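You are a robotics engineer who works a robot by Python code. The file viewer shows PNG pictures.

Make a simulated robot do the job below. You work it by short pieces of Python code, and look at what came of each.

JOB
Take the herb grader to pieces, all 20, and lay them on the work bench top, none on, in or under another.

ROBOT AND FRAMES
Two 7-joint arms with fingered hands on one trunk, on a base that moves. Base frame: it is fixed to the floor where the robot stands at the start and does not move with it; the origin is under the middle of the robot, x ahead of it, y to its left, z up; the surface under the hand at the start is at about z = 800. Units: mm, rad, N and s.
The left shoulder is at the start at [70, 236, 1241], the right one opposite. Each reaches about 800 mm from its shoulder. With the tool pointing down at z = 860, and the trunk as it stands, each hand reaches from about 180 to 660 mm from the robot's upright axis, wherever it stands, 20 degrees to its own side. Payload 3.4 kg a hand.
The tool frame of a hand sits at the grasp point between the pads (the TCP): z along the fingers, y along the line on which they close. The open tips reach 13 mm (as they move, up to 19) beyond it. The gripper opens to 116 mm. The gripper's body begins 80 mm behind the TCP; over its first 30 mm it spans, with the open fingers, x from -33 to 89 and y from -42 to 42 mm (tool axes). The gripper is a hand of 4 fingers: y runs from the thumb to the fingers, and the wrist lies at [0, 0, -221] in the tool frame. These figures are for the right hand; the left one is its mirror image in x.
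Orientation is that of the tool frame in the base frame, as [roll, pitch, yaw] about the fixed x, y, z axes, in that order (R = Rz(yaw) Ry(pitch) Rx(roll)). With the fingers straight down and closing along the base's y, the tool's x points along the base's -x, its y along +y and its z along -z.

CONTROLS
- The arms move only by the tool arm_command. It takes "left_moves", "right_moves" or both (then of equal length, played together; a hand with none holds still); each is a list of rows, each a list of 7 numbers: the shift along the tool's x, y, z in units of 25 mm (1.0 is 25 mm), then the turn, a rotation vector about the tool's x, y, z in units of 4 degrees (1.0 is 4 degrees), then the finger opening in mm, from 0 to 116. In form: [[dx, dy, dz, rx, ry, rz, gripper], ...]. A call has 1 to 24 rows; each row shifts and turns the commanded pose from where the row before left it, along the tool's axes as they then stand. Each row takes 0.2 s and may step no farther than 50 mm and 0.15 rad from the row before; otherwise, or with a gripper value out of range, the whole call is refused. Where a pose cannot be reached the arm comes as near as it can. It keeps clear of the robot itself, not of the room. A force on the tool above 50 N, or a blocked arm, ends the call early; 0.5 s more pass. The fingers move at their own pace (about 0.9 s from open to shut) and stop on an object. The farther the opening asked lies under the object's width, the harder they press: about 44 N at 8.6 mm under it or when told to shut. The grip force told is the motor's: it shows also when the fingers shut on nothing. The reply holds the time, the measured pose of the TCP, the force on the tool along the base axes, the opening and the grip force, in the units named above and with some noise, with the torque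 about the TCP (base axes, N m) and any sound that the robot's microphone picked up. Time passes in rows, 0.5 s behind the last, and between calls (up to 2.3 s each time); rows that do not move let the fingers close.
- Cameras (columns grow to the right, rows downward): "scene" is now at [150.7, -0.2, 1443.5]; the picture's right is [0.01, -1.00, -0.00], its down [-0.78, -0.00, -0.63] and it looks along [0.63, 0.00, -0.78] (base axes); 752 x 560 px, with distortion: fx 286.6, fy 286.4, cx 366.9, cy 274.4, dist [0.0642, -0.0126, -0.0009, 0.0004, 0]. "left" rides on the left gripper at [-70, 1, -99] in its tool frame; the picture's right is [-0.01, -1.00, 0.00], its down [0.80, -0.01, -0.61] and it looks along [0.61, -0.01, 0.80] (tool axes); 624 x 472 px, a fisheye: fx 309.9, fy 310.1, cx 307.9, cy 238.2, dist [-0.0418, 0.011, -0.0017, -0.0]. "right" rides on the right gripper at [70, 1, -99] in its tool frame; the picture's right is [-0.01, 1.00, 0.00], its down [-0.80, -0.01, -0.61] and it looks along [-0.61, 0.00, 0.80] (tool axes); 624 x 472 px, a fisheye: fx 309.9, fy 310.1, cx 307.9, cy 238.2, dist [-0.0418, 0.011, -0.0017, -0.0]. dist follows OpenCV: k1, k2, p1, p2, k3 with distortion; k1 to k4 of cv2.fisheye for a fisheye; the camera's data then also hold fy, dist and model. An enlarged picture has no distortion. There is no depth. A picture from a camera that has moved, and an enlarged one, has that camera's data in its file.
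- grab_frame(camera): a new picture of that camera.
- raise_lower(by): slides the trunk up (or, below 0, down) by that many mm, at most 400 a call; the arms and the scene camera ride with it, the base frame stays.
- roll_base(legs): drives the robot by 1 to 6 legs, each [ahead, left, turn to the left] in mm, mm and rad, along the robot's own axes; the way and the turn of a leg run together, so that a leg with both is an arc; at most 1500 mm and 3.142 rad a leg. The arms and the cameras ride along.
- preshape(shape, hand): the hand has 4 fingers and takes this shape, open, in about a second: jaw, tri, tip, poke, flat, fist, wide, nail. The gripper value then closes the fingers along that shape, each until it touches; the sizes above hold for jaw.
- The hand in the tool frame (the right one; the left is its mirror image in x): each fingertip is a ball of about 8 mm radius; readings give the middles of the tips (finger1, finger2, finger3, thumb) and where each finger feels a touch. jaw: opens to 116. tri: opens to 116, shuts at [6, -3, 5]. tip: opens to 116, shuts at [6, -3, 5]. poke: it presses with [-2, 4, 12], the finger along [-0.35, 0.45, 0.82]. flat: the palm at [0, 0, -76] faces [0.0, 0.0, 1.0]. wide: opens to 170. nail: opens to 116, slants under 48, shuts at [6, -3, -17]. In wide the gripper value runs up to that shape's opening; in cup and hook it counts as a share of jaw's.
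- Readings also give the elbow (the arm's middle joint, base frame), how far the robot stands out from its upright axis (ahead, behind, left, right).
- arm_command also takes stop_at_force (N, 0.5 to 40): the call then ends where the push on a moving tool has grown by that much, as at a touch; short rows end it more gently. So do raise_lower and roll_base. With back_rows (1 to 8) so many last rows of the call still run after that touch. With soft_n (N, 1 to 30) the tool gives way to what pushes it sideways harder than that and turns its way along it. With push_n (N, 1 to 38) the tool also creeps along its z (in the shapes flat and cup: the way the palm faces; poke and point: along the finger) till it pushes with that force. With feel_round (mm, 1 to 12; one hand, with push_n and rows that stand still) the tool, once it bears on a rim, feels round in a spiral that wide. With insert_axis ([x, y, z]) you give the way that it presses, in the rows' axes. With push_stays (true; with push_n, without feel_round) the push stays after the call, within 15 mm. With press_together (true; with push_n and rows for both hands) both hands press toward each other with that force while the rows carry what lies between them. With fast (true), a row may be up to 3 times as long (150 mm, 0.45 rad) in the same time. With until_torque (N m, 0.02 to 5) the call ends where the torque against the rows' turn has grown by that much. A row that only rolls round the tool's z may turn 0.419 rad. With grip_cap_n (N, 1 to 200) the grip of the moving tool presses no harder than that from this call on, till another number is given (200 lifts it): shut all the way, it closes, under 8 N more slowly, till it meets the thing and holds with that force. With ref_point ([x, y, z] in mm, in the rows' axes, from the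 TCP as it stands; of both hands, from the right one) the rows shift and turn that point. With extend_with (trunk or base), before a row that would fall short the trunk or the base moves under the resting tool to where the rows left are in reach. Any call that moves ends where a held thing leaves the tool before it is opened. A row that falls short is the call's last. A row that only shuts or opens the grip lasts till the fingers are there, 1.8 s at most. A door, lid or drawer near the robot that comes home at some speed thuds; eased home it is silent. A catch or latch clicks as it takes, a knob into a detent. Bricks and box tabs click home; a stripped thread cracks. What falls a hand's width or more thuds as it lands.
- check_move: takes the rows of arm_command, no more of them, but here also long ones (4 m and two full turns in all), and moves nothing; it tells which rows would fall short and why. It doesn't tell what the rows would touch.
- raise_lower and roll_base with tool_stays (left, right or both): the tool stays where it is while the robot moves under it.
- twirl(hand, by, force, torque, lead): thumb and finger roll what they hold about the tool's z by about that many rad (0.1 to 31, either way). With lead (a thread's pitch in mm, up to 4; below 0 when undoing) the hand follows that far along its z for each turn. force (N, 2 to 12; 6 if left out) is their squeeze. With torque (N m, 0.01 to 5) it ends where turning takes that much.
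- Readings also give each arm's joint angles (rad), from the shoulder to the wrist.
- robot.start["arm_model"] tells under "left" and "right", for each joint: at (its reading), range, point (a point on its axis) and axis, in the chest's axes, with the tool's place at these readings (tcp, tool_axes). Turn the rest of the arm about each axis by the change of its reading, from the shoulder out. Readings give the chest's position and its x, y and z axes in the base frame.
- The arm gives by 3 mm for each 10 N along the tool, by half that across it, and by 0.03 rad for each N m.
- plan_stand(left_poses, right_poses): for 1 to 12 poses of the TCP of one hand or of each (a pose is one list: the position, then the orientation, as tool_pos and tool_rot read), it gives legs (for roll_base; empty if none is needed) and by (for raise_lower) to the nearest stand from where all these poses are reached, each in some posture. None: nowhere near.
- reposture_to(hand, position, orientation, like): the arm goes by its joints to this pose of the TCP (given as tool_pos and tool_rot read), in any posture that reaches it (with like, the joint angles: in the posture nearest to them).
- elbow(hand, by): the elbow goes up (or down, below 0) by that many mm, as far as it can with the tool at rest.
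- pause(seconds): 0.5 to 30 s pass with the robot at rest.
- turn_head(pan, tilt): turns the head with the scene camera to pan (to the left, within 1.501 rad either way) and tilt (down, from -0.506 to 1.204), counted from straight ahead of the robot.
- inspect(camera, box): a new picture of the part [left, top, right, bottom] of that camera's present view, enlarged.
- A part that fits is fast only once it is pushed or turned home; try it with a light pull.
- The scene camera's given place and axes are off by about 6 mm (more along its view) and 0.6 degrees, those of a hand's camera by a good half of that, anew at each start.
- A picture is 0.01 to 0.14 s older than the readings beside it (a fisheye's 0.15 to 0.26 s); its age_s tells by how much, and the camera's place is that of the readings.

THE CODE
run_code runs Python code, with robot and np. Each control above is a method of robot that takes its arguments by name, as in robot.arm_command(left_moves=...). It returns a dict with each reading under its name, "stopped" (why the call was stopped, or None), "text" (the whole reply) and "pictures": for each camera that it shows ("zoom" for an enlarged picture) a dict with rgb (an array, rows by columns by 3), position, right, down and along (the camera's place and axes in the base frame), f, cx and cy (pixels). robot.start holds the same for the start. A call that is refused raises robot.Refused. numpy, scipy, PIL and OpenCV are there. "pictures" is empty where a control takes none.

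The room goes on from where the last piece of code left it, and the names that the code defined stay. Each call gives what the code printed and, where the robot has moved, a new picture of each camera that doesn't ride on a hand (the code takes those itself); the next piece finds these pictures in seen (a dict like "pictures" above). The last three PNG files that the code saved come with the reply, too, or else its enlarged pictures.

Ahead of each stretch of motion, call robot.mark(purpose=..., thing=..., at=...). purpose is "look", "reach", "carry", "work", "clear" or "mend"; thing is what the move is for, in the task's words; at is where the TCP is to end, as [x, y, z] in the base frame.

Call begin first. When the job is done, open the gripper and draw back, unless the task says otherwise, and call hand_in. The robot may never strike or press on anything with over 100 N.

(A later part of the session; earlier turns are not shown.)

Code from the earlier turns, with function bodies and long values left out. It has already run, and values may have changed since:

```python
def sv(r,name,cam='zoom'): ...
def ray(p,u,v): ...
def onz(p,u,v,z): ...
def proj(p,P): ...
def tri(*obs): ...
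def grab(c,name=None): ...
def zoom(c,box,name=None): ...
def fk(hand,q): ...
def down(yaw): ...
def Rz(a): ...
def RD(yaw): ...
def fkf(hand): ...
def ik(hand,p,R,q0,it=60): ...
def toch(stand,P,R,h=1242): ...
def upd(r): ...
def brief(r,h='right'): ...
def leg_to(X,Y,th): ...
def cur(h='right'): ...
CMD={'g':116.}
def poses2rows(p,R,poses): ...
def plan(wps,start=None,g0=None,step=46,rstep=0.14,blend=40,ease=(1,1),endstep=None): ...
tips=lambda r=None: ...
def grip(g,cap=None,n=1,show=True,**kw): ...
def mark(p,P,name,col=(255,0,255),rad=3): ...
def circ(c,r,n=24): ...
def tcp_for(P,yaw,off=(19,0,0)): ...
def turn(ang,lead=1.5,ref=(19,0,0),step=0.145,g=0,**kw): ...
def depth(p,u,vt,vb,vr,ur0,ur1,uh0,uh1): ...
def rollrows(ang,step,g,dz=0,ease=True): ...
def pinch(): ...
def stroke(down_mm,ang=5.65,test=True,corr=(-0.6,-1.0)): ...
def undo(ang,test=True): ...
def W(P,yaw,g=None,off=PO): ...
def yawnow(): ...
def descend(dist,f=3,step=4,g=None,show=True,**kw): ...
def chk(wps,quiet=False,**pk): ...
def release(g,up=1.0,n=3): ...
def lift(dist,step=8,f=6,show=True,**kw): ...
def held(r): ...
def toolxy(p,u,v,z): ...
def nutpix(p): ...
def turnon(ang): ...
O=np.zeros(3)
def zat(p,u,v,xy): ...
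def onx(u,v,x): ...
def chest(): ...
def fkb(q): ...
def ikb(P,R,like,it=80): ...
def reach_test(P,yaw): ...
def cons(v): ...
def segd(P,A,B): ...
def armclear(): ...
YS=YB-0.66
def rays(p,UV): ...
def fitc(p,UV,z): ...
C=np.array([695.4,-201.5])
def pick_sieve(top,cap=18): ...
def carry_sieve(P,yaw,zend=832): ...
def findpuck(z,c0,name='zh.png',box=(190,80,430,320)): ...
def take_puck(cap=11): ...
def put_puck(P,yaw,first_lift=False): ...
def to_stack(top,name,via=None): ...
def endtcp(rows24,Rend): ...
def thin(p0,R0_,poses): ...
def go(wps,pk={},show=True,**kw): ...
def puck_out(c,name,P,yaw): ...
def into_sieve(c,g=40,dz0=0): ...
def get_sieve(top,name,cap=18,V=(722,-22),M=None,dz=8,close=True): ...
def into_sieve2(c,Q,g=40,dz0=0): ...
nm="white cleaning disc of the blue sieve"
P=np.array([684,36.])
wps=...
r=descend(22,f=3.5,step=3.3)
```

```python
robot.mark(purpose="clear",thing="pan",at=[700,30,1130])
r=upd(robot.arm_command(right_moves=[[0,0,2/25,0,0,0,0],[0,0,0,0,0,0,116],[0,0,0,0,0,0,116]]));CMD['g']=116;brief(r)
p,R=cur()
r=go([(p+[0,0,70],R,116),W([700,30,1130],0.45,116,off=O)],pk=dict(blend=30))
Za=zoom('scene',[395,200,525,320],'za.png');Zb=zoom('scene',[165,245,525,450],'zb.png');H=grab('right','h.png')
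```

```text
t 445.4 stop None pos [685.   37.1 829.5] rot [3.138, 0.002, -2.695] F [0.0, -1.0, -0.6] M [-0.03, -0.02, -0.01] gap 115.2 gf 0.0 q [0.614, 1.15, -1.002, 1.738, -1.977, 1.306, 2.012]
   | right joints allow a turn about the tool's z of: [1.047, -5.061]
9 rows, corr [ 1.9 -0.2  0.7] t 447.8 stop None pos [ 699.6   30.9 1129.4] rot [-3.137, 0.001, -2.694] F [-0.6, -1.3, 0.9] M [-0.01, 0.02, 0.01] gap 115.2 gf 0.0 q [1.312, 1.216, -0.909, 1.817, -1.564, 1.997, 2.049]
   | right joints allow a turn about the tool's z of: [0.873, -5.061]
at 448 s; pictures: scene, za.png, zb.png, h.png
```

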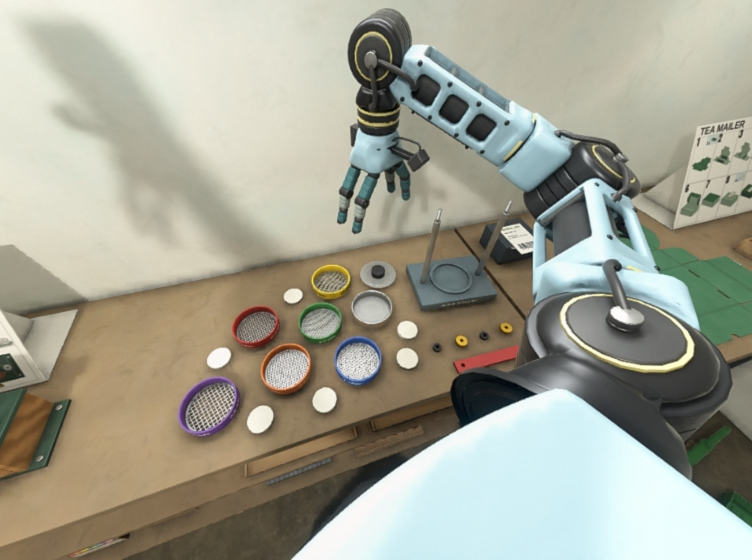

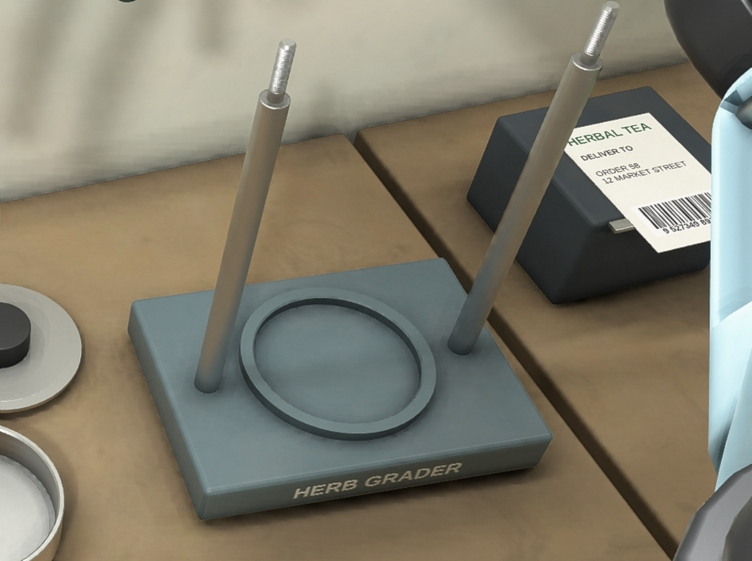

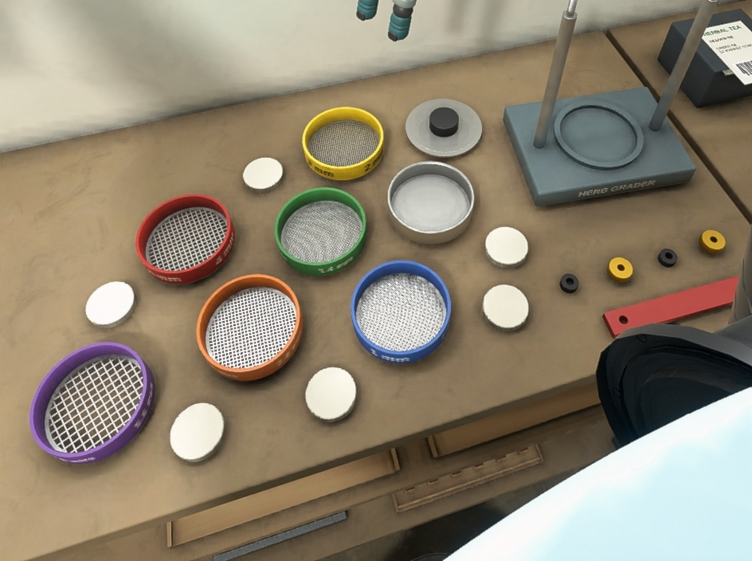

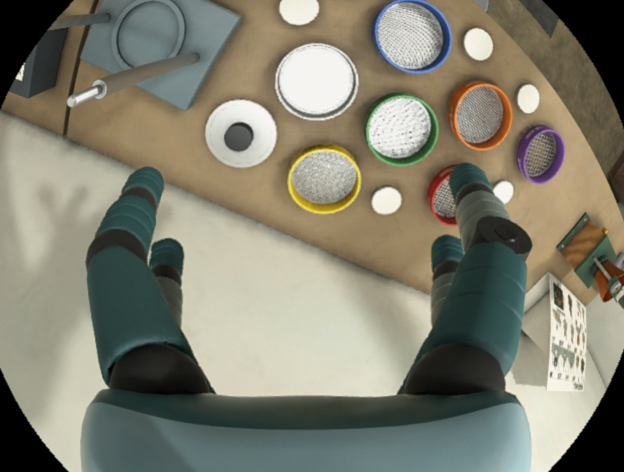

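```python
Za=zoom('scene',[420,310,530,390],'za.png')
L=grab('left');uv=proj(L,[500,-170,805])[0];print(uv)
Zl=zoom('left',[uv[0]-70,uv[1]-60,min(uv[0]+70,623),uv[1]+60],'zl.png')
```

```text
[517.9 230.8]
at 448 s; pictures: za.png, zl.png
```

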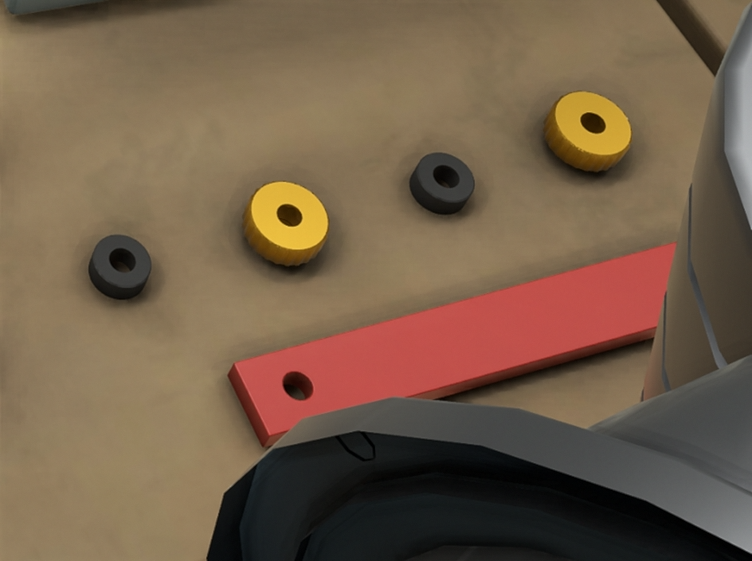

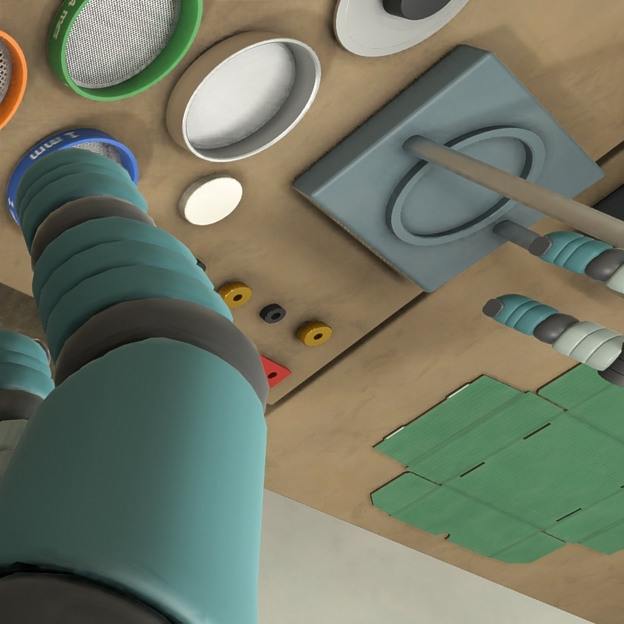

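Request:
hand_in()

```text
Handed in.
```

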